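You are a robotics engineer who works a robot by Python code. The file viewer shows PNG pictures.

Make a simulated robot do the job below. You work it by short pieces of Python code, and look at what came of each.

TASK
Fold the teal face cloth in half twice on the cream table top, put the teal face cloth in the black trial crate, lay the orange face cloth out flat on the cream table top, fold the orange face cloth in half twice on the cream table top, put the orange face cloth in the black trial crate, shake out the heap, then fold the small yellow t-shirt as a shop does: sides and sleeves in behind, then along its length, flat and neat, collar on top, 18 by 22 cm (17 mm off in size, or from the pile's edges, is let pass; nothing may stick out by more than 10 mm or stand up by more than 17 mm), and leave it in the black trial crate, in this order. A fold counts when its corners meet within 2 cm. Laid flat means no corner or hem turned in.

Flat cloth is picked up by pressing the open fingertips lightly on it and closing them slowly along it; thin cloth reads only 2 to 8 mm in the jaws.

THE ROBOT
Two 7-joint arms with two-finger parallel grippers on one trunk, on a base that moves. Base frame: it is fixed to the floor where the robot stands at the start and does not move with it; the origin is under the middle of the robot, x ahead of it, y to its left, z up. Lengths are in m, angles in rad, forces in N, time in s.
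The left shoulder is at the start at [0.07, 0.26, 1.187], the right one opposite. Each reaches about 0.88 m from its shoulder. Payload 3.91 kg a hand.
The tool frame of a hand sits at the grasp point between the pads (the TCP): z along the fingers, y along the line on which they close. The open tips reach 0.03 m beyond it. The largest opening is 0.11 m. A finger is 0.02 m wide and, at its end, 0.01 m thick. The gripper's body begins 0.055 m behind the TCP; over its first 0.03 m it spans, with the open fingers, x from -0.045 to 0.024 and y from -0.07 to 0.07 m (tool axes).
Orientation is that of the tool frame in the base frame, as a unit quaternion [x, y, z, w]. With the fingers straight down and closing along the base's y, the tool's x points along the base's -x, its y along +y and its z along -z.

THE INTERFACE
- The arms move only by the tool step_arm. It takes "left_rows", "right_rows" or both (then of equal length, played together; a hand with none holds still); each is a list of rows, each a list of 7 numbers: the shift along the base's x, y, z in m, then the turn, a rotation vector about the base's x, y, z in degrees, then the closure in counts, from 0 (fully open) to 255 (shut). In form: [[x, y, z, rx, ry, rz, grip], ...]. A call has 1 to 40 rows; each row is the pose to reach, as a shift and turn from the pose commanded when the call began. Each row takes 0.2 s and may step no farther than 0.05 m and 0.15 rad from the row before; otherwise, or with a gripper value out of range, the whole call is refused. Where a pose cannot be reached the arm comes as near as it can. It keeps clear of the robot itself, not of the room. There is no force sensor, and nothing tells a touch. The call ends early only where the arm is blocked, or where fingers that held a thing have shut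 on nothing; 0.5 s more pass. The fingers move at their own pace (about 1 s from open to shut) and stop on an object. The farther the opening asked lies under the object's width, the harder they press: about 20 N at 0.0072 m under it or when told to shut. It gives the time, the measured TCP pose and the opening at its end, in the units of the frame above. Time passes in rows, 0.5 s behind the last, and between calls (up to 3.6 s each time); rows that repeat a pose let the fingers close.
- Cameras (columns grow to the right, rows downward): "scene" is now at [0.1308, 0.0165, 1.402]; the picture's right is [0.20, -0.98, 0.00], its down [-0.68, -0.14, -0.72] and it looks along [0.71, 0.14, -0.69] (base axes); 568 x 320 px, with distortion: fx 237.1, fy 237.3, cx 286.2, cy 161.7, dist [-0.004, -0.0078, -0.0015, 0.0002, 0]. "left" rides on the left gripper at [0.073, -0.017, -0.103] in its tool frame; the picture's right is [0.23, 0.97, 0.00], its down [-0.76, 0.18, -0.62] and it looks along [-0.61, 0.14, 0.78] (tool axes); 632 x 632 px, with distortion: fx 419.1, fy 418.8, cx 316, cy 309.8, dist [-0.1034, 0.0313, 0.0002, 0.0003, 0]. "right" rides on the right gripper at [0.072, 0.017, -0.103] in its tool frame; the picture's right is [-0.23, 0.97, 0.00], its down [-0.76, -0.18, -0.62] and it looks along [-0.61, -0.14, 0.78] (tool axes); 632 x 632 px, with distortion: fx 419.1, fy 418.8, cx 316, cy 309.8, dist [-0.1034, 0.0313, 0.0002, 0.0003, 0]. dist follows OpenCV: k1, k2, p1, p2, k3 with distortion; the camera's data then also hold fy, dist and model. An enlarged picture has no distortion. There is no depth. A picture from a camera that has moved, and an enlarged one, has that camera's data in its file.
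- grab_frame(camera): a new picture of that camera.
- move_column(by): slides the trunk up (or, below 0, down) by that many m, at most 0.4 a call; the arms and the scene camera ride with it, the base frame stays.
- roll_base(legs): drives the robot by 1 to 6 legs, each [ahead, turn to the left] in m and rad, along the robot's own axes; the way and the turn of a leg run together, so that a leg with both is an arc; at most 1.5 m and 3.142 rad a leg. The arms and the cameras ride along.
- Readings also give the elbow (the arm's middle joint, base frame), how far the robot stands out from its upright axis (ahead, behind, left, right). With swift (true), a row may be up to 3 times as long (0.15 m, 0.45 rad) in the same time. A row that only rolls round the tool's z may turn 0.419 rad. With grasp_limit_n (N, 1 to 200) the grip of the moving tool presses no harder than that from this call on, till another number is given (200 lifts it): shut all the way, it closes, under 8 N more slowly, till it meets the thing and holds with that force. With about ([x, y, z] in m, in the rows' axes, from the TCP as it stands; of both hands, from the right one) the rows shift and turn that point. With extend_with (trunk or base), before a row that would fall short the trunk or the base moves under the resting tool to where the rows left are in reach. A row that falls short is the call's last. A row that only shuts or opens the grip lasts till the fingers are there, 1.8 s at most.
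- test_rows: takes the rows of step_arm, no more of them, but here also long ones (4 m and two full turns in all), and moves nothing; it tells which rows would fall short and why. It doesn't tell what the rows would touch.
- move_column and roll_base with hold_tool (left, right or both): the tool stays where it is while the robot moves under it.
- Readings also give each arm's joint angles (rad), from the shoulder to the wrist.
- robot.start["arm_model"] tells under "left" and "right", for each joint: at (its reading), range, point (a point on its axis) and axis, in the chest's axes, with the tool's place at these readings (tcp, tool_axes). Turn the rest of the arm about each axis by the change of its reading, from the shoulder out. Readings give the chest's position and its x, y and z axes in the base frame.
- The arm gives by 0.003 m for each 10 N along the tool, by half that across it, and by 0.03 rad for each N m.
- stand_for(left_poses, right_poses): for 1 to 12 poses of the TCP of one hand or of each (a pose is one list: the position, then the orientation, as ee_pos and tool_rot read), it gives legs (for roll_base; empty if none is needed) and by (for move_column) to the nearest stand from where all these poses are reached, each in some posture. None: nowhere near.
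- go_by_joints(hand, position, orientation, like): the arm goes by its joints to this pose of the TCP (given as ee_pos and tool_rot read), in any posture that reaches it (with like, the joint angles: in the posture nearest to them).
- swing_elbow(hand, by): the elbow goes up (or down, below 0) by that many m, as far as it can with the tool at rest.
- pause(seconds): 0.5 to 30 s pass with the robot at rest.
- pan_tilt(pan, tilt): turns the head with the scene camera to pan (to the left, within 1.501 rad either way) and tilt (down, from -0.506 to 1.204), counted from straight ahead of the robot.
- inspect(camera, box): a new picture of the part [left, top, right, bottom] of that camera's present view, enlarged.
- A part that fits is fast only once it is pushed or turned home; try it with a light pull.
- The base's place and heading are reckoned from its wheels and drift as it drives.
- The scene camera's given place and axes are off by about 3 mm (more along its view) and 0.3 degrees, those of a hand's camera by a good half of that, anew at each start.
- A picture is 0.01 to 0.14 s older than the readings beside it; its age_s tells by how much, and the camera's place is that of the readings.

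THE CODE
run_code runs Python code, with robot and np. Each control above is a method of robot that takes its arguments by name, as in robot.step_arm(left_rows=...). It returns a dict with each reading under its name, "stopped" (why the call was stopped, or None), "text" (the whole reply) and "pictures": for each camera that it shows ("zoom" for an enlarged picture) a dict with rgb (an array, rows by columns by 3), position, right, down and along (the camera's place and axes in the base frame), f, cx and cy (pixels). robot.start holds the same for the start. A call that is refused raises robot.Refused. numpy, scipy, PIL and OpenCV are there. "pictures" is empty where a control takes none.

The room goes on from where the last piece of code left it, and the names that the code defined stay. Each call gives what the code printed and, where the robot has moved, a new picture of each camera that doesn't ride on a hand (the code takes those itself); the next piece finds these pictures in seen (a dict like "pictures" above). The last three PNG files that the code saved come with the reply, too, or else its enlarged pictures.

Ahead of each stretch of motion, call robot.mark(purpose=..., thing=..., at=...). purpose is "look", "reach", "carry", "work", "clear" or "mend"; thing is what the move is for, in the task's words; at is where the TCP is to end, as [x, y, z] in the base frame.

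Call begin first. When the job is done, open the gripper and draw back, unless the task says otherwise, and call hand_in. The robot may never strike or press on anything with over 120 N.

Request:
begin()

```text
The code runs in /workdir/runs/start0.
time_s: 0.0
left_ee_pos: [0.4981, 0.3458, 1.1595]
left_tool_rot: [0.0, 1.0, 0.0, 0.0]
left_gripper_width: 0.11
left_joint angles: [2.524, 0.613, -2.358, 1.763, -1.299, 0.695, 2.512]
left_elbow: [0.274, 0.46, 1.437]
right_ee_pos: [0.3785, -0.0765, 1.1031]
right_tool_rot: [0.0, 1.0, -0.001, -0.001]
right_gripper_width: 0.11
right_joint angles: [2.623, 0.075, -2.255, 2.189, -0.538, 0.59, -2.66]
right_elbow: [0.275, -0.265, 1.507]
trunk travel left (down, up): [-0.697, 0.243]
robot x, y, heading: [0.0014, -0.0005, 0.004]
stands out: [0.55, 0.28, 0.54, 0.35]
chest position: [0.0002, 0.0001, 1.187]
chest axes: [[1.0, 0.0, -0.0002], [0.0, 1.0, -0.0001], [0.0002, 0.0001, 1.0]]
head pan, tilt: [0.201, 0.766]
at 0 s; pictures: scene
```

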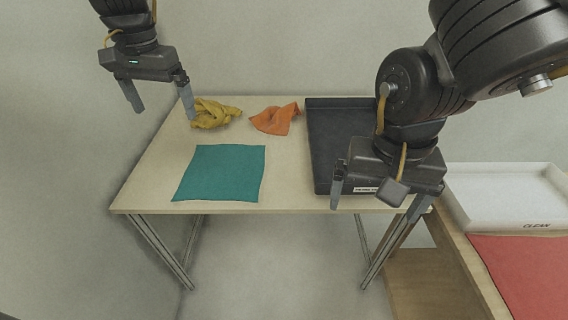

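```python
import json
from PIL import Image
s=robot.start
for k,v in s.items():
    if k not in('pictures','text'): print(k, v)
p=s['pictures']['scene']
print({k:v for k,v in p.items() if k!='rgb'})
r=robot.inspect(camera='scene',box=[100,70,360,230])
print({k:v for k,v in r['pictures']['zoom'].items() if k!='rgb'}, r['pictures']['zoom']['rgb'].shape)
r=robot.inspect(camera='scene',box=[280,70,568,320])
```

```text
stopped None
time_s 0.0
left_ee_pos [0.4981, 0.3458, 1.1595]
left_tool_rot [0.0, 1.0, 0.0, 0.0]
left_gripper_width 0.11
left_joint angles [2.524, 0.613, -2.358, 1.763, -1.299, 0.695, 2.512]
left_elbow [0.274, 0.46, 1.437]
right_ee_pos [0.3785, -0.0765, 1.1031]
right_tool_rot [0.0, 1.0, -0.001, -0.001]
right_gripper_width 0.11
right_joint angles [2.623, 0.075, -2.255, 2.189, -0.538, 0.59, -2.66]
right_elbow [0.275, -0.265, 1.507]
trunk travel left (down, up) [-0.697, 0.243]
robot x, y, heading [0.0014, -0.0005, 0.004]
stands out [0.55, 0.28, 0.54, 0.35]
chest position [0.0002, 0.0001, 1.187]
chest axes [[1.0, 0.0, -0.0002], [0.0, 1.0, -0.0001], [0.0002, 0.0001, 1.0]]
head pan, tilt [0.201, 0.766]
arm_model {'left': {'at': [2.52444, 0.61209, -2.35811, 1.76366, -1.29887, 0.69412, 2.51135], 'range': [[-1.15192, 2.96706], [-0.40143, 2.56563], [-2.56563, 2.56563], [0.03491, 2.51327], [-1.46608, 1.46608], [-2.00713, 2.00713], [-3.00197, 3.00197]], 'point': [[0.0698, 0.1877, 0.0001], [0.0698, 0.26, 0.0001], [0.1236, 0.3252, 0.0759], [0.2742, 0.4595, 0.2503], [0.4574, 0.3165, 0.2224], [0.4975, 0.3457, 0.1628], [0.4976, 0.3456, 0.1078]], 'axis': [[0.0, -1.0, -0.0001], [-0.8156, -0.0001, 0.5786], [-0.4735, -0.5745, -0.6676], [0.3401, 0.5799, -0.7403], [-0.6204, -0.4532, -0.64], [-0.5893, 0.8079, -0.0008], [-0.0008, 0.0004, 1.0]], 'slides': [False, False, False, False, False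, False, False], 'tcp': [0.4977, 0.3456, -0.0272], 'tool_axes': [[-1.0, -0.0001, -0.0008], [-0.0001, 1.0, -0.0004], [0.0008, -0.0004, -1.0]]}, 'right': {'at': [2.62306, 0.07505, -2.25427, 2.18829, -0.53739, 0.58957, -2.65918], 'range': [[-1.15192, 2.96706], [-0.40143, 2.56563], [-2.56563, 2.56563], [0.03491, 2.51327], [-1.46608, 1.46608], [-2.00713, 2.00713], [-3.00197, 3.00197]], 'point': [[0.0698, -0.1879, 0.0001], [0.0698, -0.2603, 0.0001], [0.1259, -0.2688, 0.0984], [0.2747, -0.2647, 0.3197], [0.3404, -0.0963, 0.1708], [0.3785, -0.0764, 0.1063], [0.3784, -0.0765, 0.0513]], 'axis': [[0.0, -1.0, -0.0001], [0.8686, 0.0001, -0.4955], [0.4941, -0.075, 0.8662], [-0.6501, 0.6297, 0.4254], [0.7371, 0.3866, 0.5543], [-0.464, 0.8858, -0.0008], [-0.0015, -0.0017, -1.0]], 'slides': [False, False, False, False, False, False, False], 'tcp': [0.3782, -0.0767, -0.0837], 'tool_axes': [[-1.0, -0.0001, 0.0015], [-0.0001, 1.0, -0.0017], [-0.0015, -0.0017, -1.0]]}}
{'position': array([0.1308, 0.0165, 1.402 ]), 'right': array([ 1.998e-01, -9.798e-01,  1.000e-04]), 'down': array([-0.6793, -0.1386, -0.7207]), 'along': array([ 0.7061,  0.144 , -0.6933]), 'f': 237.1, 'cx': 286.2, 'cy': 161.7, 'fy': 237.3, 'dist': array([-0.004 , -0.0078, -0.0015,  0.0002,  0.    ]), 'model': 'radial', 'age_s': 0.019}
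{'position': array([0.1308, 0.0165, 1.402 ]), 'right': array([ 1.998e-01, -9.798e-01,  1.000e-04]), 'down': array([-0.6793, -0.1386, -0.7207]), 'along': array([ 0.7061,  0.144 , -0.6933]), 'f': 469.7, 'cx': 396.6, 'cy': 182.2, 'age_s': 0.019} (319, 568, 3)
at 0 s; pictures: 002_zoom.png, 003_zoom.png
```

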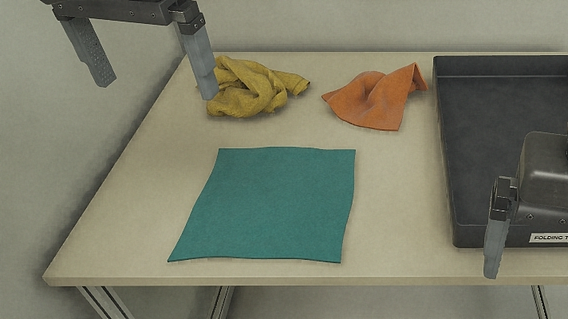

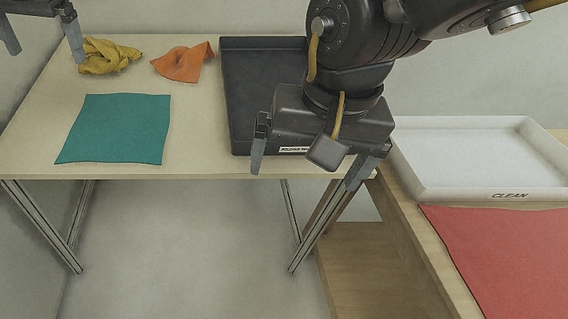

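```python
import cv2, time
from scipy.spatial.transform import Rotation as R
def grab(c):
    return robot.grab_frame(camera=c)['pictures'][c]
def save(p,name,scale=1):
    im=Image.fromarray(p['rgb'] if isinstance(p,dict) else p)
    if scale!=1: im=im.resize((int(im.width*scale),int(im.height*scale)),Image.LANCZOS)
    im.save(name)
def KD(p):
    K=np.array([[p['f'],0,p['cx']],[0,p.get('fy',p['f']),p['cy']],[0,0,1.]])
    D=np.array(p.get('dist',np.zeros(5)),float)
    return K,D
def ray(p,u,v):
    K,D=KD(p)
    x,y=cv2.undistortPoints(np.array([[[u,v]]],float),K,D)[0,0]
    d=x*np.array(p['right'])+y*np.array(p['down'])+np.array(p['along'])
    return np.array(p['position']),d/np.linalg.norm(d)
def onz(p,u,v,z):
    o,d=ray(p,u,v); return o+d*(z-o[2])/d[2]
def proj(p,P):
    P=np.atleast_2d(P).astype(float)
    K,D=KD(p)
    M=np.array([p['right'],p['down'],p['along']])
    c=(P-np.array(p['position']))@M.T
    uv,_=cv2.projectPoints(c,np.zeros(3),np.zeros(3),K,D)
    return uv[:,0]
def tri(*obs):
    A=np.zeros((3,3));b=np.zeros(3);rs=[]
    for p,u,v in obs:
        o,d=ray(p,u,v);M=np.eye(3)-np.outer(d,d);A+=M;b+=M@o;rs.append((o,M))
    X=np.linalg.solve(A,b)
    return X,[float(np.linalg.norm(M@(X-o))) for o,M in rs]
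L0=grab('left');R0=grab('right');S0=grab('scene')
save(L0,'L0.png');save(R0,'R0.png');save(S0,'S0.png',2)
for p in (L0,R0): print({k:v for k,v in p.items() if k!='rgb'})
```

```text
{'position': array([0.4252, 0.33  , 1.2631]), 'right': array([-2.265e-01,  9.740e-01,  3.000e-04]), 'down': array([0.7623, 0.1771, 0.6226]), 'along': array([ 0.6064,  0.1413, -0.7825]), 'f': 419.1, 'cx': 316.0, 'cy': 309.8, 'fy': 418.8, 'dist': array([-0.1034,  0.0313,  0.0002,  0.0003,  0.    ]), 'model': 'radial', 'age_s': 0.05}
{'position': array([ 0.307 , -0.0594,  1.2065]), 'right': array([ 0.2281,  0.9736, -0.0018]), 'down': array([ 0.7634, -0.1776,  0.6211]), 'along': array([ 0.6043, -0.143 , -0.7838]), 'f': 419.1, 'cx': 316.0, 'cy': 309.8, 'fy': 418.8, 'dist': array([-0.1034,  0.0313,  0.0002,  0.0003,  0.    ]), 'model': 'radial', 'age_s': 0.043}
at 0 s; pictures: L0.png, R0.png, S0.png
```

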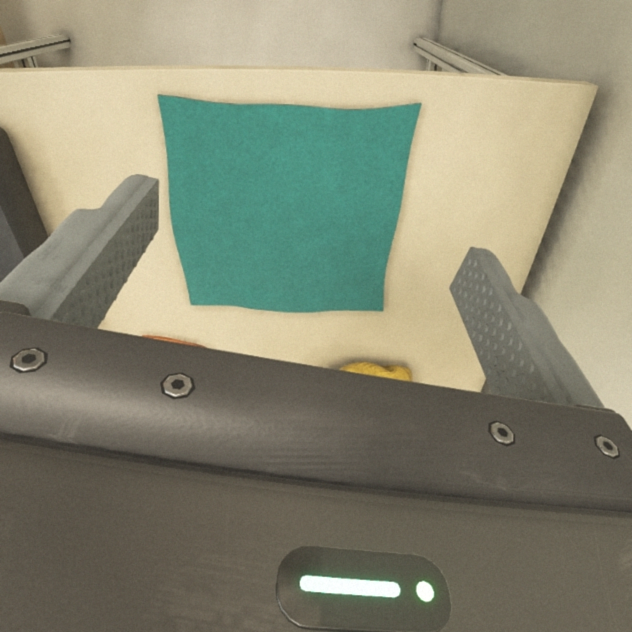

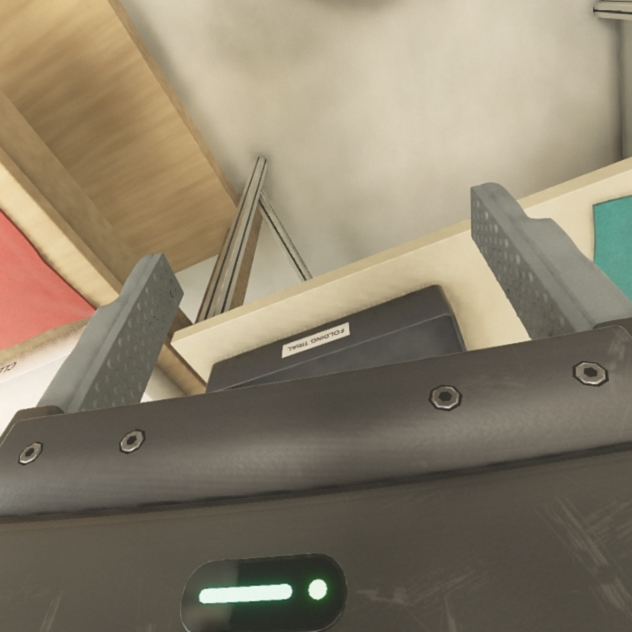

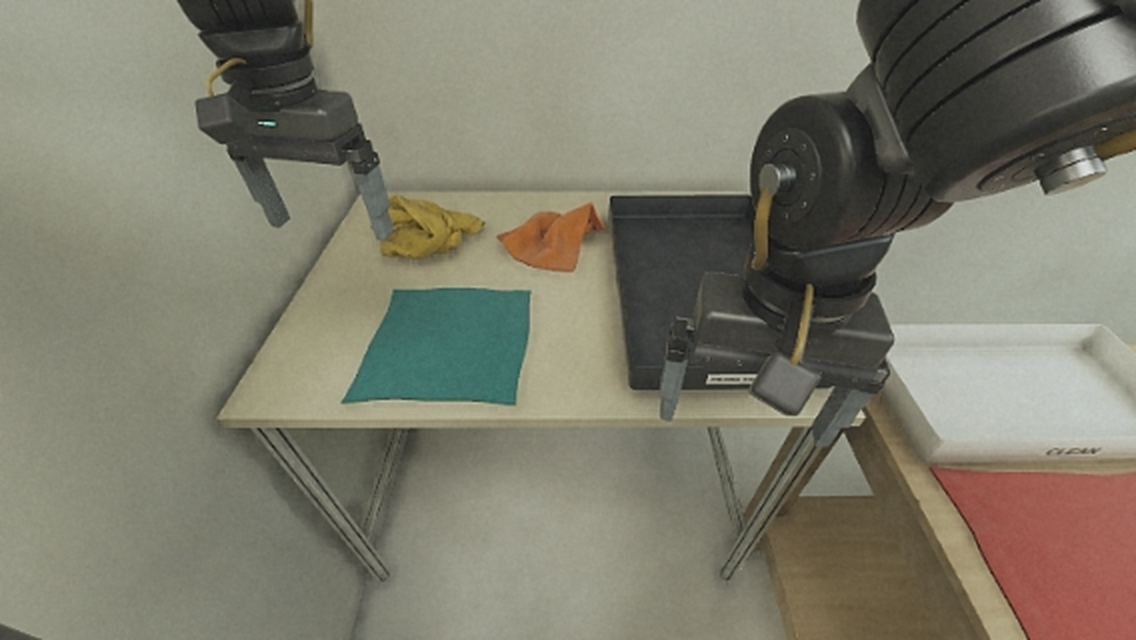

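```python
def zoom(cam,box):
    return robot.inspect(camera=cam,box=box)['pictures']['zoom']
def tealmask(p):
    a=p['rgb'].astype(int)
    return ((a[...,1]-a[...,0])>25)&((a[...,2]-a[...,0])>15)
def corners(mask,n=4):
    cs,_=cv2.findContours(mask.astype(np.uint8),cv2.RETR_EXTERNAL,cv2.CHAIN_APPROX_NONE)
    c=max(cs,key=cv2.contourArea)
    for e in np.linspace(0.005,0.1,50):
        a=cv2.approxPolyDP(c,e*cv2.arcLength(c,True),True)
        if len(a)<=n: break
    return a[:,0],c[:,0]
Z=zoom('scene',[160,130,280,215])
a,_=corners(tealmask(Z));b,_=corners(tealmask(L0));print(a,b)
```

```text
[[454  58]
 [197  55]
 [100 267]
 [425 270]] [[159  96]
 [192 303]
 [381 309]
 [419 104]]
at 0 s; pictures: 007_zoom.png
```

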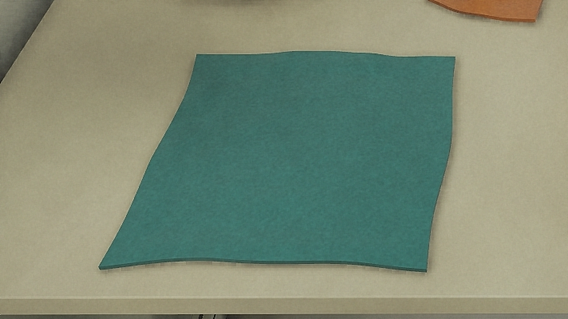

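```python
pairs={'FR':((455,56.5),(191,304)),'FL':((196,54),(383,310.5)),'NL':((99,266),(421,102.5)),'NR':((427,269),(158,95))}
T={}
for k,(u,v) in pairs.items():
    X,e=tri((Z,*u),(L0,*v));T[k]=X;print(k,X.round(4),np.round(e,4))
print(tri((Z,427,269),(R0,593.5,204.5)), tri((L0,158,95),(R0,593.5,204.5)))
ks=list(T)
for i in range(4): print(ks[i],ks[(i+1)%4],np.linalg.norm(T[ks[i]]-T[ks[(i+1)%4]]))
print('table near left',tri((S0,109.5,208.5),(L0,597,86)))
print('table near right',tri((S0,432,208.5),(R0,171,343)))
```

```text
FR [0.8128 0.2395 0.8038] [0.0018 0.0018]
FL [0.7578 0.5024 0.8095] [0.0009 0.0009]
NL [0.4913 0.4539 0.8097] [0.001 0.001]
NR [0.5449 0.1909 0.8045] [0.0015 0.0015]
(array([0.55096364, 0.19228276, 0.79603191]), [0.0010977235149028984, 0.0010977235149028518]) (array([0.54631268, 0.18975126, 0.79934432]), [0.0013573485571424253, 0.001357348557142306])
FR FL 0.26867014950845497
FL NL 0.2709398418012769
NL NR 0.26843253409375095
NR FR 0.27226392495426127
table near left (array([0.42958389, 0.62412836, 0.80662035]), [0.001848840244762801, 0.0018488402447627255])
table near right (array([ 0.62738424, -0.33231972,  0.8046682 ]), [0.00042624361074693873, 0.0004262436107469682])
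at 0 s; pictures: none, as the robot has not moved
```

```python
TH=0.203
U=np.array([np.cos(TH),np.sin(TH),0]);V=np.array([-np.sin(TH),np.cos(TH),0]);Zv=np.array([0,0,1.])
def W(u,v,z): return U*u+V*v+Zv*z
def toT(P): P=np.asarray(P); return np.stack([P@U,P@V,P[...,2]],-1)
def ortho(p,z,ur,vr,res=0.001,grid=0.05,name=None,pts=None):
    us=np.arange(ur[1],ur[0],-res);vs=np.arange(vr[1],vr[0],-res)
    uu,vv=np.meshgrid(us,vs,indexing='ij')
    P=uu[...,None]*U+vv[...,None]*V+z*Zv
    P=P.reshape(-1,3)
    M=np.array([p['right'],p['down'],p['along']]);c=(P-np.array(p['position']))@M.T
    K,D=KD(p);x=c[:,0]/c[:,2];y=c[:,1]/c[:,2];r2=x*x+y*y
    k=1+D[0]*r2+D[1]*r2**2+D[4]*r2**3
    xd=x*k+2*D[2]*x*y+D[3]*(r2+2*x*x);yd=y*k+D[2]*(r2+2*y*y)+2*D[3]*x*y
    mx=K[0,0]*xd+K[0,2];my=K[1,1]*yd+K[1,2]
    bad=(c[:,2]<=0.01)|(r2>3);mx[bad]=-9;my[bad]=-9
    im=cv2.remap(p['rgb'],mx.reshape(uu.shape).astype(np.float32),my.reshape(uu.shape).astype(np.float32),cv2.INTER_CUBIC)
    out=im.copy()
    if grid:
        ov=out.copy()
        for g in np.arange(np.ceil(ur[0]/grid),ur[1]/grid):
            y0=int(round((ur[1]-g*grid)/res));cv2.line(ov,(0,y0),(out.shape[1],y0),(255,255,255),1)
        for g in np.arange(np.ceil(vr[0]/grid),vr[1]/grid):
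            x0=int(round((vr[1]-g*grid)/res));cv2.line(ov,(x0,0),(x0,out.shape[0]),(255,255,255),1)
        out=cv2.addWeighted(out,0.75,ov,0.25,0)
        for g in np.arange(np.ceil(ur[0]/grid),ur[1]/grid):
            y0=int(round((ur[1]-g*grid)/res));cv2.putText(out,'%.2f'%(g*grid),(2,y0-2),0,0.38,(0,0,255),1,cv2.LINE_AA)
        for g in np.arange(np.ceil(vr[0]/grid),vr[1]/grid):
            x0=int(round((vr[1]-g*grid)/res));cv2.putText(out,'%.2f'%(g*grid),(x0-12,12),0,0.38,(0,0,255),1,cv2.LINE_AA)
    if pts is not None:
        for q in pts:
            cv2.circle(out,(int(round((vr[1]-q[1])/res)),int(round((ur[1]-q[0])/res))),3,(255,0,0),-1)
    if name: Image.fromarray(out).save(name)
    return im
ortho(S0,0.80,(0.45,1.3),(-0.6,0.6),name='o.png')
for k in T: print(k,toT(T[k]).round(3))
z1=zoom('scene',[180,85,320,145])
z2=zoom('scene',[290,85,440,215])
save(z1,'z1.png',2);save(z2,'z2.png',2)
```

```text
FR [0.844 0.071 0.804]
FL [0.844 0.339 0.81 ]
NL [0.573 0.346 0.81 ]
NR [0.572 0.077 0.805]
at 0 s; pictures: o.png, z1.png, z2.png
```

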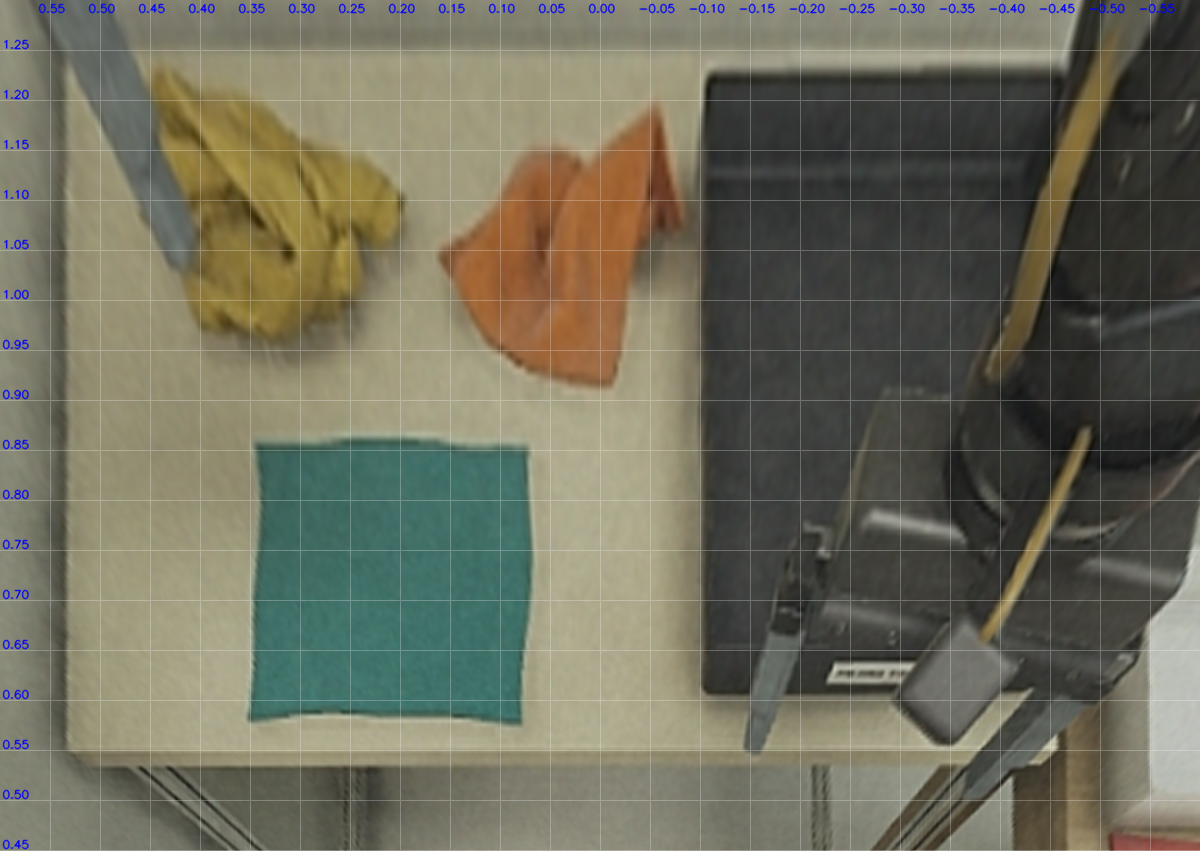

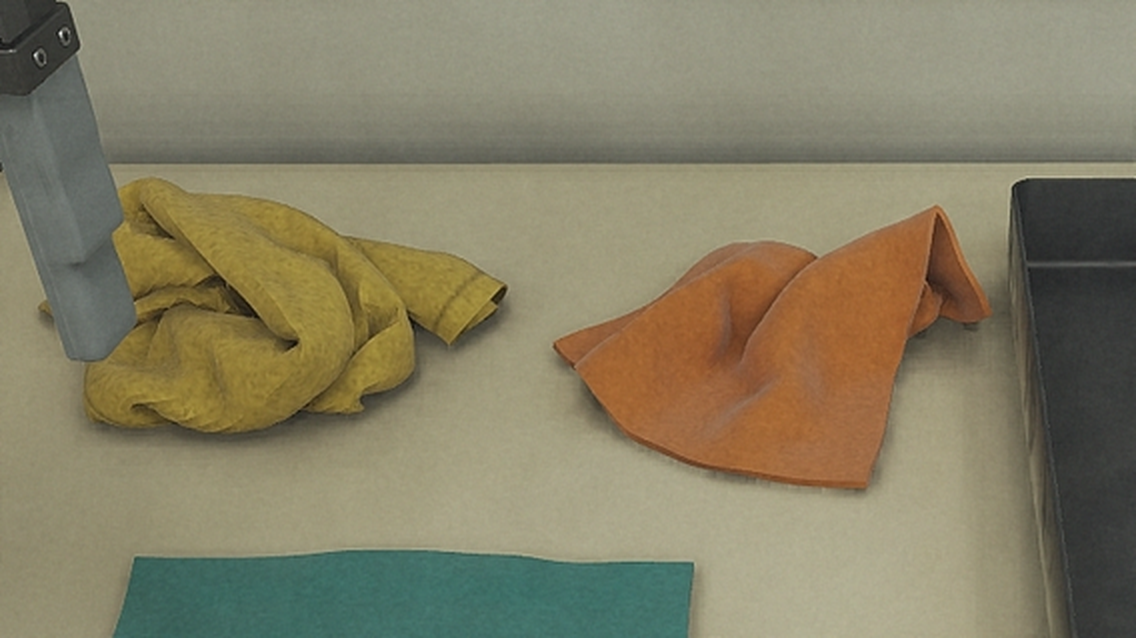

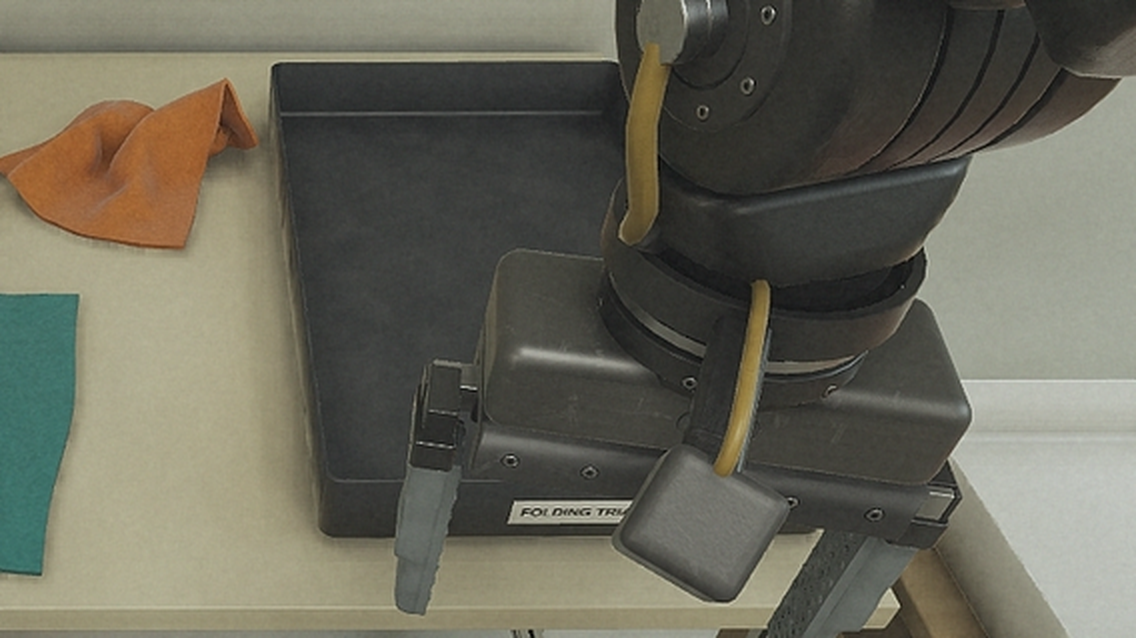

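```python
z1=zoom('scene',[60,180,260,320]);save(z1,'z1.png',2)
z2=zoom('scene',[330,180,530,320]);save(z2,'z2.png',2)
z3=zoom('left',[380,0,632,200]);save(z3,'z3.png',1.5)
for uv in [(181,290),(177,318),(193,290),(363,289),(385,270),(395,318),(205,215)]:
    print(uv,toT(onz(S0,*uv,0)).round(3))
for uv in [(441,0),(437,35)]:
    print(uv,toT(onz(L0,*uv,0)).round(3))
```

```text
(181, 290) [0.576 0.565 0.   ]
(177, 318) [0.443 0.544 0.   ]
(193, 290) [0.576 0.499 0.   ]
(363, 289) [ 0.58  -0.432  0.   ]
(385, 270) [ 0.682 -0.584  0.   ]
(395, 318) [ 0.441 -0.564  0.   ]
(205, 215) [1.057 0.55  0.   ]
(441, 0) [0.483 0.552 0.   ]
(437, 35) [0.561 0.556 0.   ]
at 0 s; pictures: z1.png, z2.png, z3.png
```

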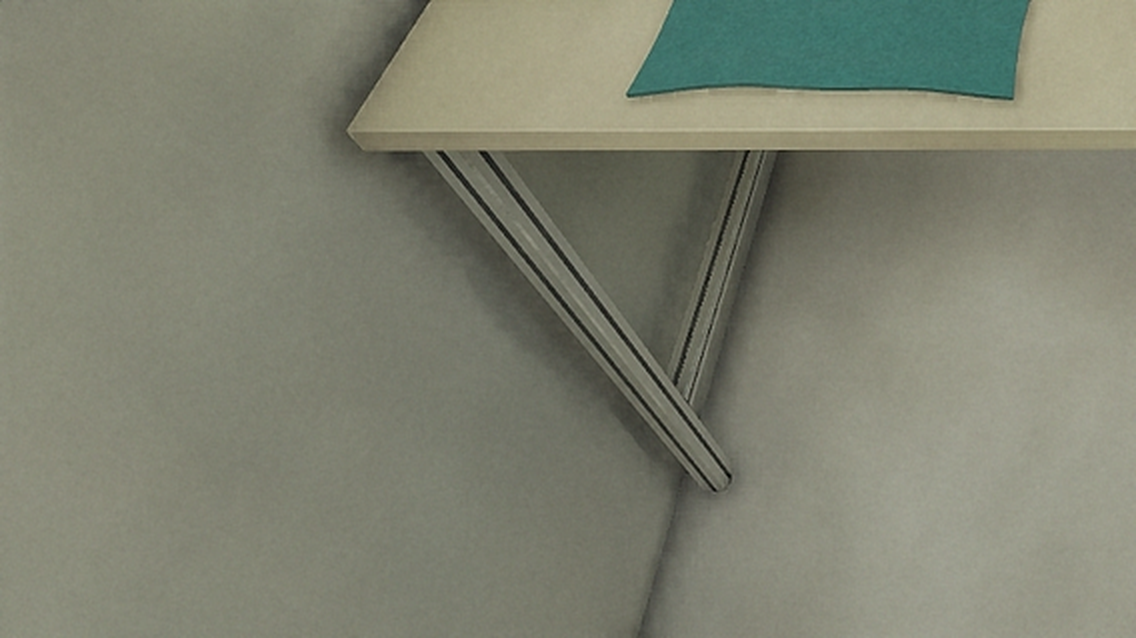

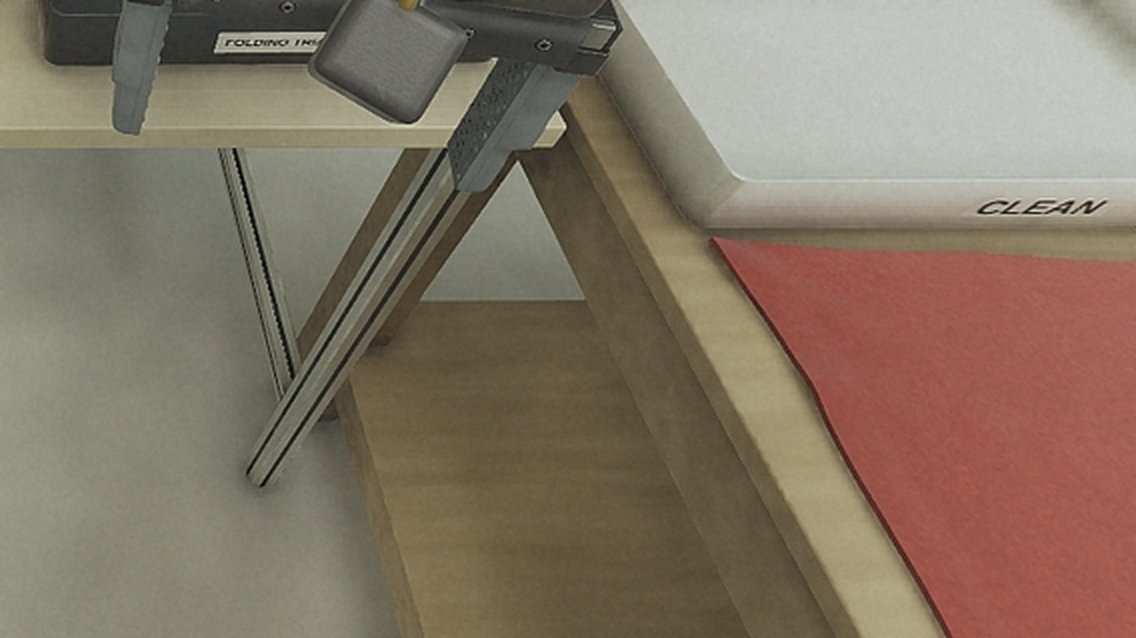

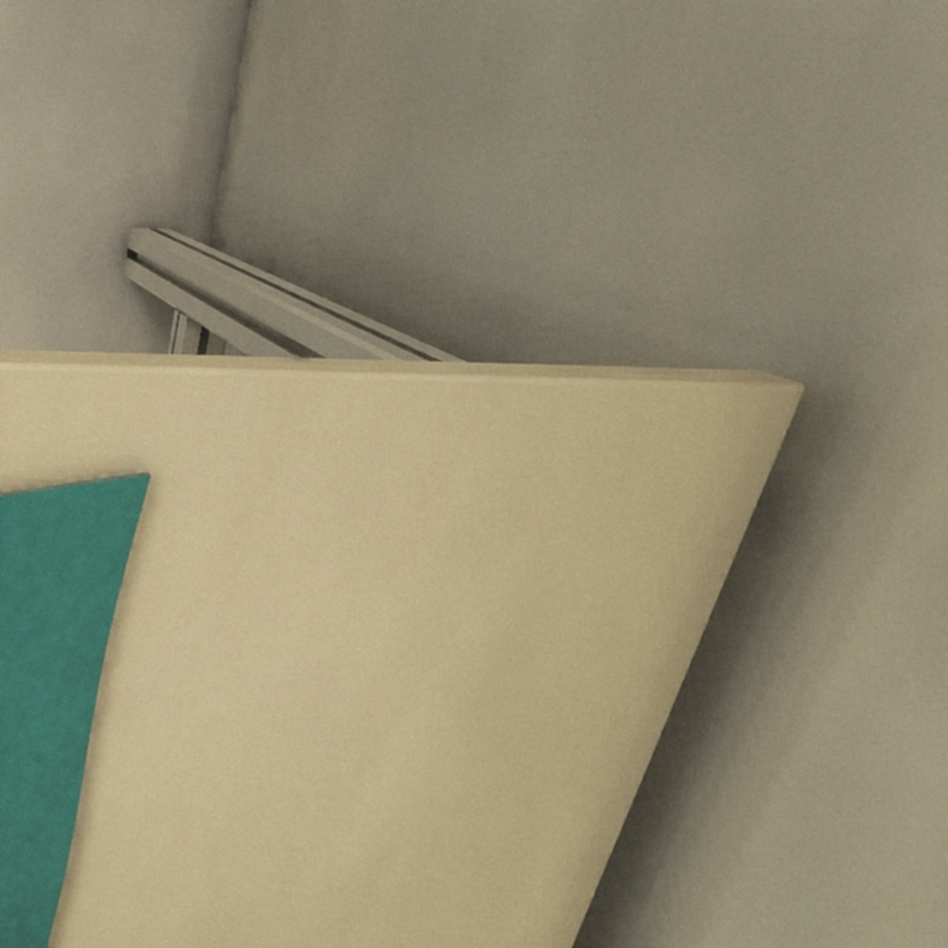

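```python
AM=robot.start['arm_model']
def fk(h,q,allpts=False):
    m=AM[h];Rm=np.eye(3);t=np.zeros(3);pts=[];axs=[]
    for i in range(7):
        p=np.array(m['point'][i]);a=np.array(m['axis'][i])
        pts.append(Rm@p+t);axs.append(Rm@a)
        Ri=R.from_rotvec(a/np.linalg.norm(a)*(q[i]-m['at'][i])).as_matrix()
        t=t+Rm@(p-Ri@p);Rm=Rm@Ri
    tcp=Rm@np.array(m['tcp'])+t;Rt=Rm@np.array(m['tool_axes']).T
    return (tcp,Rt,np.array(pts),np.array(axs)) if allpts else (tcp,Rt)
tcp,Rt,pts,axs=fk('left',AM['left']['at'],True)
print(np.linalg.norm(np.diff(np.vstack([pts,tcp]),axis=0),axis=1))
print(np.linalg.norm(pts[3]-pts[1]),np.linalg.norm(pts[5]-pts[3]))
r=robot.test_rows(left_rows=[[0,0.1,-0.33,0,0,0,0],[0.25,0.1,-0.33,0,0,0,0],[0.35,0.1,-0.33,0,0,0,0]])
print(r)
r=robot.stand_for(left_poses=[[*W(1.08,0.33,0.83),0,1,0,0],[*W(0.58,0.33,0.83),0,1,0,0]],right_poses=[[*W(1.08,0.2,0.83),0,1,0,0],[*W(0.58,0.1,0.83),0,1,0,0]])
print(r)
```

```text
[0.0723     0.11353907 0.26670622 0.23407189 0.07754231 0.05500018
 0.13500004]
0.3797099550973085 0.265461070592281
{'stopped': None, 'text': 'left hand would fall short: row 2, 3 (row 2: joint 3 at its end (1 is at the shoulder); short by 0.068 m and 0.0 rad; no clear posture reaches the last pose from here; it does with the base 0.2 m ahead and 0.0 to the left; with extend_with the robot looks for a place from which the rows are in reach)', 'left hand would fall short': 'row 2, 3 (row 2: joint 3 at its end (1 is at the shoulder); short by 0.068 m and 0.0 rad; no clear posture reaches the last pose from here; it does with the base 0.2 m ahead and 0.0 to the left; with extend_with the robot looks for a place from which the rows are in reach)', 'pictures': {}}
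{'stopped': None, 'text': 'legs: None\nby: None', 'legs': None, 'by': None, 'pictures': {}}
at 0 s; pictures: scene
```

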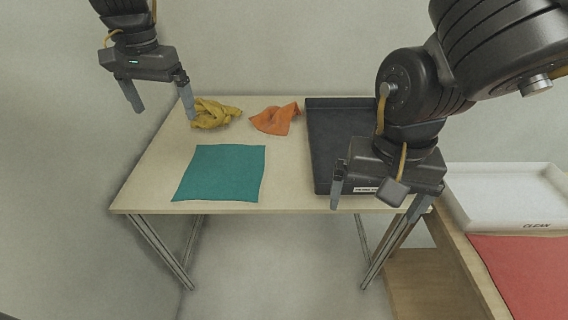

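```python
from scipy.optimize import least_squares
RNG={h:np.array(AM[h]['range']) for h in AM}
def fkf(h,q):
    m=AM[h];Rm=np.eye(3);t=np.zeros(3);pts=[];axs=[]
    for i in range(7):
        p=PT[h][i];a=AX[h][i]
        pts.append(Rm@p+t);axs.append(Rm@a)
        th=q[i]-m['at'][i];K=KK[h][i]
        Ri=np.eye(3)+np.sin(th)*K+(1-np.cos(th))*(K@K)
        t=t+Rm@(p-Ri@p);Rm=Rm@Ri
    return Rm@np.array(m['tcp'])+t,Rm@np.array(m['tool_axes']).T,np.array(pts),np.array(axs)
PT={h:np.array(AM[h]['point']) for h in AM};AX={h:np.array(AM[h]['axis'])/np.linalg.norm(AM[h]['axis'],axis=1)[:,None] for h in AM}
KK={h:[np.array([[0,-a[2],a[1]],[a[2],0,-a[0]],[-a[1],a[0],0]]) for a in AX[h]] for h in AM}
def ik(h,p,Rt,q0,it=60,margin=0.03):
    q=np.array(q0,float);lo=RNG[h][:,0]+margin;hi=RNG[h][:,1]-margin
    for k in range(it):
        t,Rm,pts,axs=fkf(h,q)
        e=np.r_[p-t,0.2*cv2.Rodrigues(Rt@Rm.T)[0].ravel()]
        if np.linalg.norm(e)<3e-4: break
        J=np.vstack([np.cross(axs,t-pts).T,0.2*axs.T])
        free=np.ones(7,bool)
        for _ in range(3):
            Jf=J*free
            dq=Jf.T@np.linalg.solve(Jf@Jf.T+3e-4*np.eye(6),e)
            bad=((q<=lo+1e-9)&(dq<0))|((q>=hi-1e-9)&(dq>0))
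            if not bad.any(): break
            free&=~bad
        n=np.abs(dq).max()
        if n>0.4: dq*=0.4/n
        q=np.clip(q+dq,lo,hi)
    return q,np.linalg.norm(e),pts
def down(yaw): return R.from_euler('z',yaw).as_matrix()@np.diag([-1.,1,-1])
q0={h:np.array(AM[h]['at']) for h in AM}
t0=time.time()
for dz in (-0.36,-0.26,-0.16):
    print('tcp z rel chest',dz)
    for x in np.arange(0.8,0.19,-0.1):
        s=''
        for y in np.arange(0.6,-0.41,-0.1):
            q,e,pts=ik('left',np.array([x,y,dz]),down(0),q0['left'])
            s+=(' %4.2f/%5.2f'%(pts[3][1],pts[3][2]) if e<1e-3 else '     .     ')
        print('%.1f'%x,s)
print(time.time()-t0)
```

```text
tcp z rel chest -0.36
0.8      .          .          .          .          .          .          .          .          .          .          .     
0.7      .          .          .      0.29/-0.03 0.22/-0.04     .          .          .          .          .          .     
0.6  0.47/-0.03 0.47/ 0.02 0.44/ 0.04 0.39/ 0.04 0.33/ 0.04 0.25/ 0.03 0.15/ 0.01     .          .          .          .     
0.5  0.56/ 0.03 0.55/ 0.05 0.51/ 0.05 0.45/ 0.05 0.37/ 0.05 0.32/-0.03 0.22/-0.06 0.12/-0.06     .          .          .     
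0.4  0.62/ 0.03 0.60/ 0.04 0.56/ 0.05 0.48/ 0.05     .          .          .          .          .          .          .     
0.3  0.64/-0.02 0.63/ 0.01 0.59/ 0.03     .          .          .          .          .          .          .          .     
0.2  0.63/-0.03 0.63/-0.05     .          .          .          .          .          .          .          .          .     
tcp z rel chest -0.26
0.8      .          .          .          .          .          .          .          .          .          .          .     
0.7      .          .          .      0.30/ 0.05 0.24/ 0.05     .          .          .          .          .          .     
0.6  0.48/ 0.04 0.48/ 0.09 0.45/ 0.11 0.40/ 0.11 0.34/ 0.11 0.26/ 0.10 0.16/ 0.08     .          .          .          .     
0.5  0.57/ 0.08 0.55/ 0.11 0.52/ 0.12 0.46/ 0.12 0.40/ 0.09     .          .          .          .          .          .     
0.4  0.62/ 0.06 0.61/ 0.08 0.56/ 0.11     .          .          .          .          .          .          .          .     
0.3  0.64/ 0.04     .          .          .          .          .          .          .          .          .          .     
0.2  0.62/ 0.05     .          .          .          .          .          .          .          .          .          .     
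tcp z rel chest -0.16
0.8      .          .          .          .          .          .          .          .          .          .          .     
0.7      .          .          .          .      0.22/ 0.09     .          .          .          .          .          .     
0.6      .      0.47/ 0.14 0.44/ 0.16 0.40/ 0.17 0.33/ 0.17 0.26/ 0.16 0.16/ 0.15     .          .          .          .     
0.5  0.56/ 0.13 0.54/ 0.16 0.51/ 0.18 0.46/ 0.18 0.41/ 0.15     .          .          .          .          .          .     
0.4      .      0.60/ 0.13 0.56/ 0.17     .          .          .          .          .          .          .          .     
0.3      .          .          .          .          .          .          .          .          .          .          .     
0.2      .          .          .          .          .          .          .          .          .          .          .     
1.8875963687896729
at 0 s; pictures: none, as the robot has not moved
```

```python
rng=np.random.default_rng(0)
def sols(h,p,Rt,n=40):
    out=[]
    for i in range(n):
        q=rng.uniform(RNG[h][:,0],RNG[h][:,1])
        q,e,pts=ik(h,p,Rt,q,it=50)
        if e<1e-3: out.append((q,pts))
    return out
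np.set_printoptions(precision=3,suppress=True,linewidth=160)
for p in ([0.45,0.2,-0.36],[0.4,0.0,-0.36],[0.45,0.2,-0.5],[0.4,0.0,-0.5]):
    print(p)
    o=sols('left',np.array(p),down(0),80)
    o.sort(key=lambda s:s[1][3][2])
    for q,pts in o[::max(1,len(o)//12)]: print('  ',q,pts[3])
print(fkf('left',np.zeros(7))[:3]);print(fkf('left',np.zeros(7))[3]);print(fkf('right',np.zeros(7))[:3])
```

```text
[0.45, 0.2, -0.36]
[0.4, 0.0, -0.36]
   [ 1.436 -0.009 -1.749  1.805 -1.429 -0.173 -2.899] [ 0.444  0.226 -0.056]
   [ 1.545 -0.037 -1.897  1.826 -1.262 -0.106 -2.861] [ 0.447  0.217 -0.019]
   [ 1.565 -0.044 -1.923  1.83  -1.231 -0.094 -2.854] [ 0.447  0.214 -0.013]
   [ 1.584 -0.051 -1.95   1.834 -1.199 -0.083 -2.846] [ 0.446  0.212 -0.006]
   [ 1.731 -0.126 -2.153  1.86  -0.95  -0.008 -2.777] [0.44  0.187 0.043]
   [ 1.769 -0.152 -2.207  1.866 -0.88   0.01  -2.756] [0.436 0.178 0.055]
   [ 1.848 -0.214 -2.323  1.879 -0.724  0.042 -2.708] [0.427 0.157 0.08 ]
   [ 1.925 -0.292 -2.442  1.888 -0.557  0.072 -2.656] [0.413 0.132 0.102]
   [ 1.943 -0.312 -2.471  1.891 -0.515  0.077 -2.643] [0.409 0.125 0.106]
   [ 1.952 -0.323 -2.487  1.891 -0.493  0.08  -2.635] [0.406 0.122 0.109]
   [ 1.962 -0.336 -2.504  1.893 -0.467  0.083 -2.627] [0.404 0.118 0.111]
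   [ 1.969 -0.344 -2.515  1.893 -0.451  0.085 -2.622] [0.402 0.115 0.113]
[0.45, 0.2, -0.5]
   [ 0.135  0.01  -0.218  1.737  0.132 -1.869  0.088] [ 0.151  0.257 -0.371]
   [ 0.136 -0.137  0.077  1.722 -0.49  -1.884  0.411] [ 0.151  0.211 -0.367]
   [ 0.198 -0.259  0.332  1.672 -0.987 -1.941  0.665] [ 0.171  0.173 -0.355]
   [ 0.213 -0.28   0.377  1.661 -1.066 -1.956  0.704] [ 0.175  0.166 -0.352]
   [ 0.236 -0.306  0.438  1.643 -1.171 -1.977  0.756] [ 0.182  0.158 -0.348]
   [ 0.236 -0.306  0.438  1.643 -1.172 -1.977  0.756] [ 0.182  0.158 -0.348]
   [ 0.318  0.22  -0.752  1.643  1.175 -1.977 -0.445] [ 0.208  0.322 -0.348]
   [ 0.939  0.49  -1.388  1.594 -1.435 -0.551  2.584] [ 0.354  0.411 -0.201]
   [ 0.945  0.491 -1.399  1.595 -1.429 -0.547  2.586] [ 0.355  0.412 -0.2  ]
   [ 0.956  0.492 -1.419  1.598 -1.416 -0.538  2.592] [ 0.357  0.412 -0.197]
   [ 0.969  0.493 -1.442  1.6   -1.402 -0.528  2.597] [ 0.359  0.412 -0.194]
   [ 0.982  0.495 -1.467  1.604 -1.386 -0.517  2.603] [ 0.361  0.413 -0.19 ]
   [ 1.027  0.496 -1.548  1.614 -1.335 -0.482  2.625] [ 0.368  0.413 -0.179]
   [ 1.225  0.464 -1.902  1.655 -1.105 -0.347  2.731] [ 0.397  0.403 -0.129]
[0.4, 0.0, -0.5]
   [ 0.194 -0.117 -0.718  1.615  0.152 -1.84   0.578] [ 0.165  0.196 -0.362]
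   [ 0.209 -0.104 -0.764  1.611  0.262 -1.843  0.515] [ 0.169  0.199 -0.361]
   [ 0.308 -0.065 -0.988  1.564  0.804 -1.88   0.193] [ 0.2    0.21  -0.353]
   [ 0.338 -0.061 -1.044  1.543  0.935 -1.897  0.116] [ 0.209  0.21  -0.35 ]
   [ 0.372 -0.059 -1.105  1.518  1.074 -1.92   0.034] [ 0.22   0.21  -0.345]
   [ 0.159 -0.371 -0.144  1.498 -1.172 -1.94   1.358] [ 0.156  0.119 -0.342]
   [ 0.429 -0.058 -1.199  1.475  1.275 -1.966 -0.082] [ 0.236  0.209 -0.337]
   [ 0.441 -0.059 -1.22   1.464  1.319 -1.977 -0.107] [ 0.24   0.209 -0.335]
   [ 1.014  0.007 -1.616  1.434 -1.436 -0.544  2.972] [ 0.391  0.232 -0.201]
   [ 1.015  0.007 -1.617  1.433 -1.436 -0.543  2.972] [ 0.391  0.232 -0.201]
   [ 1.419 -0.178 -2.321  1.558 -0.846 -0.141 -2.972] [ 0.431  0.171 -0.076]
   [ 1.427 -0.185 -2.336  1.559 -0.831 -0.134 -2.964] [ 0.431  0.169 -0.074]
   [ 1.518 -0.286 -2.522  1.585 -0.635 -0.062 -2.847] [ 0.426  0.136 -0.044]
   [ 1.524 -0.294 -2.536  1.586 -0.62  -0.058 -2.838] [ 0.425  0.133 -0.042]
(array([ 0.07 ,  0.26 , -0.878]), array([[-1., -0.,  0.],
       [-0.,  1.,  0.],
       [-0.,  0., -1.]]), array([[ 0.07 ,  0.188,  0.   ],
       [ 0.07 ,  0.26 ,  0.   ],
       [ 0.07 ,  0.26 , -0.113],
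       [ 0.101,  0.26 , -0.378],
       [ 0.07 ,  0.26 , -0.61 ],
       [ 0.07 ,  0.26 , -0.688],
       [ 0.07 ,  0.26 , -0.743]]))
[[ 0. -1. -0.]
 [ 1. -0.  0.]
 [-0. -0.  1.]
 [ 0. -1. -0.]
 [ 1.  0.  0.]
 [ 0. -1. -0.]
 [-0. -0.  1.]]
(array([ 0.07 , -0.26 , -0.878]), array([[-1., -0.,  0.],
       [-0.,  1.,  0.],
       [-0.,  0., -1.]]), array([[ 0.07 , -0.188,  0.   ],
       [ 0.07 , -0.26 ,  0.   ],
       [ 0.07 , -0.26 , -0.113],
       [ 0.101, -0.26 , -0.378],
       [ 0.07 , -0.26 , -0.61 ],
       [ 0.07 , -0.26 , -0.688],
       [ 0.07 , -0.26 , -0.743]]))
at 0 s; pictures: none, as the robot has not moved
```

```python
QD={'left':np.array([0.4,0.05,-0.2,1.3,0,-1.6,0.]),'right':np.array([0.4,0.05,0.2,1.3,0,-1.6,0.])}
print(fkf('right',QD['right'])[0],fkf('left',QD['left'])[0])
print(fkf('right',np.zeros(7))[3])
def tool(yaw=0,pitch=0,roll=0):
    # pitch>0: fingers lean ahead (about the closing axis) ; roll: about tool x
    return R.from_euler('z',yaw).as_matrix()@R.from_euler('y',-pitch).as_matrix()@R.from_euler('x',roll).as_matrix()@np.diag([-1.,1,-1])
for dz,pt in ((-0.60,0),(-0.52,0),(-0.45,0),(-0.40,0),(-0.40,0.4),(-0.45,0.7)):
    print('tcp z rel chest',dz,'pitch',pt)
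    for x in np.arange(0.8,0.19,-0.1):
        s=''
        for y in np.arange(0.5,-0.31,-0.1):
            q,e,pts=ik('left',np.array([x,y,dz]),tool(0,pt),QD['left'])
            s+=(' %4.2f/%5.2f'%(pts[3][1],q[5]) if e<1e-3 else '     .     ')
        print('%.1f'%x,s)
```

```text
[ 0.57  -0.346 -0.515] [ 0.572  0.241 -0.52 ]
[[ 0. -1. -0.]
 [-1.  0. -0.]
 [ 0.  0. -1.]
 [-0. -1. -0.]
 [-1. -0. -0.]
 [ 0. -1. -0.]
 [ 0.  0. -1.]]
tcp z rel chest -0.6 pitch 0
0.8      .          .          .          .          .          .          .          .          .     
0.7      .          .          .          .          .          .          .          .          .     
0.6      .      0.33/-1.18 0.28/-1.28 0.23/-1.27 0.17/-1.11     .          .          .          .     
0.5  0.36/-1.40 0.31/-1.48 0.27/-1.50 0.24/-1.50 0.20/-1.46 0.14/-1.37     .          .          .     
0.4  0.32/-1.53 0.28/-1.56 0.26/-1.57 0.25/-1.57 0.23/-1.56 0.18/-1.51 0.11/-1.40     .          .     
0.3  0.28/-1.57 0.24/-1.57 0.25/-1.55 0.28/-1.55 0.28/-1.57 0.23/-1.57 0.15/-1.50     .          .     
0.2  0.23/-1.57 0.18/-1.51 0.21/-1.45 0.33/-1.46 0.34/-1.53 0.28/-1.57 0.19/-1.55     .          .     
tcp z rel chest -0.52 pitch 0
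0.8      .          .          .          .          .          .          .          .          .     
0.7      .          .          .          .          .          .          .          .          .     
0.6  0.38/-1.43 0.32/-1.56 0.28/-1.60 0.23/-1.60 0.18/-1.54 0.12/-1.38     .          .          .     
0.5  0.35/-1.68 0.30/-1.74 0.27/-1.76 0.24/-1.76 0.21/-1.73 0.16/-1.66 0.11/-1.49     .          .     
0.4  0.32/-1.79 0.28/-1.82 0.27/-1.83 0.26/-1.83 0.24/-1.82 0.20/-1.78 0.13/-1.69     .          .     
0.3  0.28/-1.83 0.25/-1.82 0.26/-1.81 0.29/-1.81 0.28/-1.83 0.24/-1.83 0.16/-1.77     .          .     
0.2  0.24/-1.83 0.21/-1.77 0.25/-1.69 0.33/-1.70 0.33/-1.78 0.28/-1.83 0.19/-1.81 0.10/-1.71     .     
tcp z rel chest -0.45 pitch 0
0.8      .          .          .          .          .          .          .          .          .     
0.7      .          .      0.28/-1.45 0.23/-1.43     .          .          .          .          .     
0.6  0.37/-1.69 0.32/-1.78 0.28/-1.82 0.24/-1.82 0.19/-1.77 0.13/-1.66     .          .          .     
0.5  0.35/-1.90 0.30/-1.95 0.27/-1.98 0.25/-1.98 0.21/-1.95 0.16/-1.88     .          .          .     
0.4      .          .          .          .          .          .      0.13/-1.90     .          .     
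0.3      .          .          .          .          .          .          .          .          .     
0.2      .      0.47/-1.98 0.28/-1.94 0.31/-1.95     .          .          .          .          .     
tcp z rel chest -0.4 pitch 0
0.8      .          .          .          .          .          .          .          .          .     
0.7      .      0.33/-1.56 0.28/-1.65 0.23/-1.64 0.17/-1.52     .          .          .          .     
0.6  0.37/-1.84 0.32/-1.92 0.28/-1.96 0.24/-1.96 0.19/-1.91 0.13/-1.81     .          .          .     
0.5      .          .          .          .          .          .          .          .          .     
0.4      .          .          .          .          .          .          .          .          .     
0.3      .          .          .          .          .          .          .          .          .     
0.2      .          .          .          .          .          .          .          .          .     
tcp z rel chest -0.4 pitch 0.4
0.8      .          .          .          .          .          .          .          .          .     
0.7  0.36/-1.35 0.31/-1.43 0.27/-1.46 0.24/-1.46 0.20/-1.42 0.14/-1.32     .          .          .     
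0.6  0.32/-1.61 0.28/-1.64 0.26/-1.65 0.26/-1.65 0.24/-1.64 0.19/-1.60 0.12/-1.49     .          .     
0.5  0.28/-1.78 0.24/-1.77 0.25/-1.76 0.28/-1.76 0.28/-1.78 0.23/-1.77 0.16/-1.71     .          .     
0.4  0.25/-1.90 0.22/-1.86 0.25/-1.80 0.32/-1.81 0.32/-1.87 0.27/-1.91 0.19/-1.88 0.09/-1.77     .     
0.3      .      0.22/-1.92     .          .      0.34/-1.96     .          .      0.10/-1.92     .     
0.2      .          .          .          .          .          .          .          .          .     
tcp z rel chest -0.45 pitch 0.7
0.8      .          .      0.28/-0.69 0.23/-0.68     .          .          .          .          .     
0.7  0.35/-0.98 0.29/-1.03 0.27/-1.03 0.25/-1.03 0.22/-1.03 0.16/-0.98     .          .          .     
0.6  0.28/-1.24 0.24/-1.21 0.25/-1.17 0.28/-1.18 0.28/-1.22 0.23/-1.25 0.14/-1.19     .          .     
0.5  0.22/-1.47 0.15/-1.36 0.21/-1.23 0.36/-1.25 0.37/-1.40 0.29/-1.49 0.19/-1.47 0.09/-1.37     .     
0.4  0.22/-1.72 0.28/-1.02 0.29/-1.14 0.35/-1.16 0.39/-1.62 0.30/-1.71 0.20/-1.71 0.10/-1.60     .     
0.3  0.21/-1.94 0.49/-0.78 0.41/-1.00 0.12/-0.97 0.39/-1.88 0.28/-1.92 0.18/-1.90 0.10/-1.80     .     
0.2      .      0.58/-0.57 0.38/-0.74 0.12/-0.72     .          .          .          .          .
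at 0 s; pictures: none, as the robot has not moved
```

```python
def simpath(h,qa,qb,chz):
    a=fkf(h,qa)[0];b=fkf(h,qb)[0]
    for s in np.linspace(0,1,11):
        t,Rm,pts,_=fkf(h,qa+(qb-qa)*s)
        d=b-a;k=np.clip((t-a)@d/(d@d),0,1)
        print('%.1f'%s,'tcp',t+[0,0,chz],'dev %.2f'%np.linalg.norm(t-a-k*d),'elb',pts[3]+[0,0,chz],'wrist',pts[5]+[0,0,chz],'z',Rm[:,2])
for h,p in (('left',[0.45,0.17,-0.42]),('right',[0.45,-0.12,-0.42])):
    q,e,pts=ik(h,np.array(p),tool(0,0.35),QD[h]);print(h,q,e)
    simpath(h,q0[h],q,1.42)
```

```text
left [ 0.095  0.135 -0.424  2.076  0.069 -1.789  0.376] 9.076115919705705e-05
0.0 tcp [0.498 0.346 1.393] dev 0.00 elb [0.274 0.46  1.67 ] wrist [0.497 0.346 1.583] z [ 0.001 -0.    -1.   ]
0.1 tcp [0.545 0.265 1.327] dev 0.07 elb [0.334 0.441 1.625] wrist [0.523 0.275 1.515] z [ 0.118 -0.054 -0.992]
0.2 tcp [0.566 0.165 1.269] dev 0.14 elb [0.382 0.422 1.564] wrist [0.525 0.208 1.45 ] z [ 0.214 -0.228 -0.95 ]
0.3 tcp [0.564 0.063 1.235] dev 0.22 elb [0.414 0.404 1.492] wrist [0.511 0.15  1.395] z [ 0.281 -0.456 -0.844]
0.4 tcp [ 0.553 -0.021  1.228] dev 0.28 elb [0.428 0.386 1.413] wrist [0.487 0.103 1.355] z [ 0.349 -0.656 -0.669]
0.5 tcp [ 0.55  -0.071  1.239] dev 0.33 elb [0.422 0.37  1.332] wrist [0.462 0.072 1.329] z [ 0.459 -0.754 -0.47 ]
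0.6 tcp [ 0.56  -0.078  1.247] dev 0.34 elb [0.397 0.354 1.252] wrist [0.443 0.058 1.31 ] z [ 0.615 -0.716 -0.331]
0.7 tcp [ 0.576 -0.043  1.229] dev 0.31 elb [0.353 0.339 1.18 ] wrist [0.431 0.063 1.292] z [ 0.764 -0.554 -0.331]
0.8 tcp [0.577 0.022 1.173] dev 0.24 elb [0.293 0.324 1.119] wrist [0.423 0.084 1.266] z [ 0.81  -0.328 -0.486]
0.9 tcp [0.539 0.099 1.089] dev 0.13 elb [0.218 0.311 1.074] wrist [0.411 0.121 1.227] z [ 0.673 -0.118 -0.73 ]
1.0 tcp [0.45 0.17 1.  ] dev 0.00 elb [0.133 0.298 1.048] wrist [0.385 0.17  1.178] z [ 0.343 -0.    -0.939]
right [ 0.149  0.1   -0.529  2.026 -0.074 -1.803  0.609] 0.00021539162797539084
0.0 tcp [ 0.378 -0.077  1.336] dev 0.00 elb [ 0.275 -0.265  1.74 ] wrist [ 0.379 -0.076  1.526] z [-0.002 -0.002 -1.   ]
0.1 tcp [0.361 0.012 1.296] dev 0.10 elb [ 0.344 -0.263  1.683] wrist [ 0.372 -0.039  1.479] z [-0.057  0.267 -0.962]
0.2 tcp [0.334 0.097 1.289] dev 0.18 elb [ 0.397 -0.261  1.612] wrist [ 0.358 -0.008  1.446] z [-0.129  0.551 -0.824]
0.3 tcp [0.318 0.164 1.312] dev 0.25 elb [ 0.433 -0.261  1.531] wrist [0.346 0.013 1.425] z [-0.147  0.793 -0.591]
0.4 tcp [0.33  0.205 1.352] dev 0.29 elb [ 0.449 -0.261  1.444] wrist [0.341 0.025 1.412] z [-0.054  0.946 -0.32 ]
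0.5 tcp [0.376 0.213 1.382] dev 0.29 elb [ 0.444 -0.263  1.356] wrist [0.346 0.026 1.401] z [ 0.16   0.982 -0.103]
0.6 tcp [0.444 0.187 1.379] dev 0.27 elb [ 0.419 -0.265  1.271] wrist [0.36  0.016 1.384] z [ 0.442  0.897 -0.028]
0.7 tcp [0.51  0.131 1.329] dev 0.25 elb [ 0.375 -0.268  1.194] wrist [ 0.379 -0.004  1.355] z [ 0.69   0.711 -0.136]
0.8 tcp [0.546 0.055 1.235] dev 0.21 elb [ 0.313 -0.272  1.129] wrist [ 0.396 -0.034  1.31 ] z [ 0.792  0.465 -0.395]
0.9 tcp [ 0.529 -0.033  1.115] dev 0.13 elb [ 0.238 -0.277  1.08 ] wrist [ 0.4   -0.073  1.249] z [ 0.676  0.211 -0.706]
1.0 tcp [ 0.45 -0.12  1.  ] dev 0.00 elb [ 0.152 -0.282  1.05 ] wrist [ 0.385 -0.12   1.179] z [ 0.343  0.    -0.939]
at 0 s; pictures: none, as the robot has not moved
```

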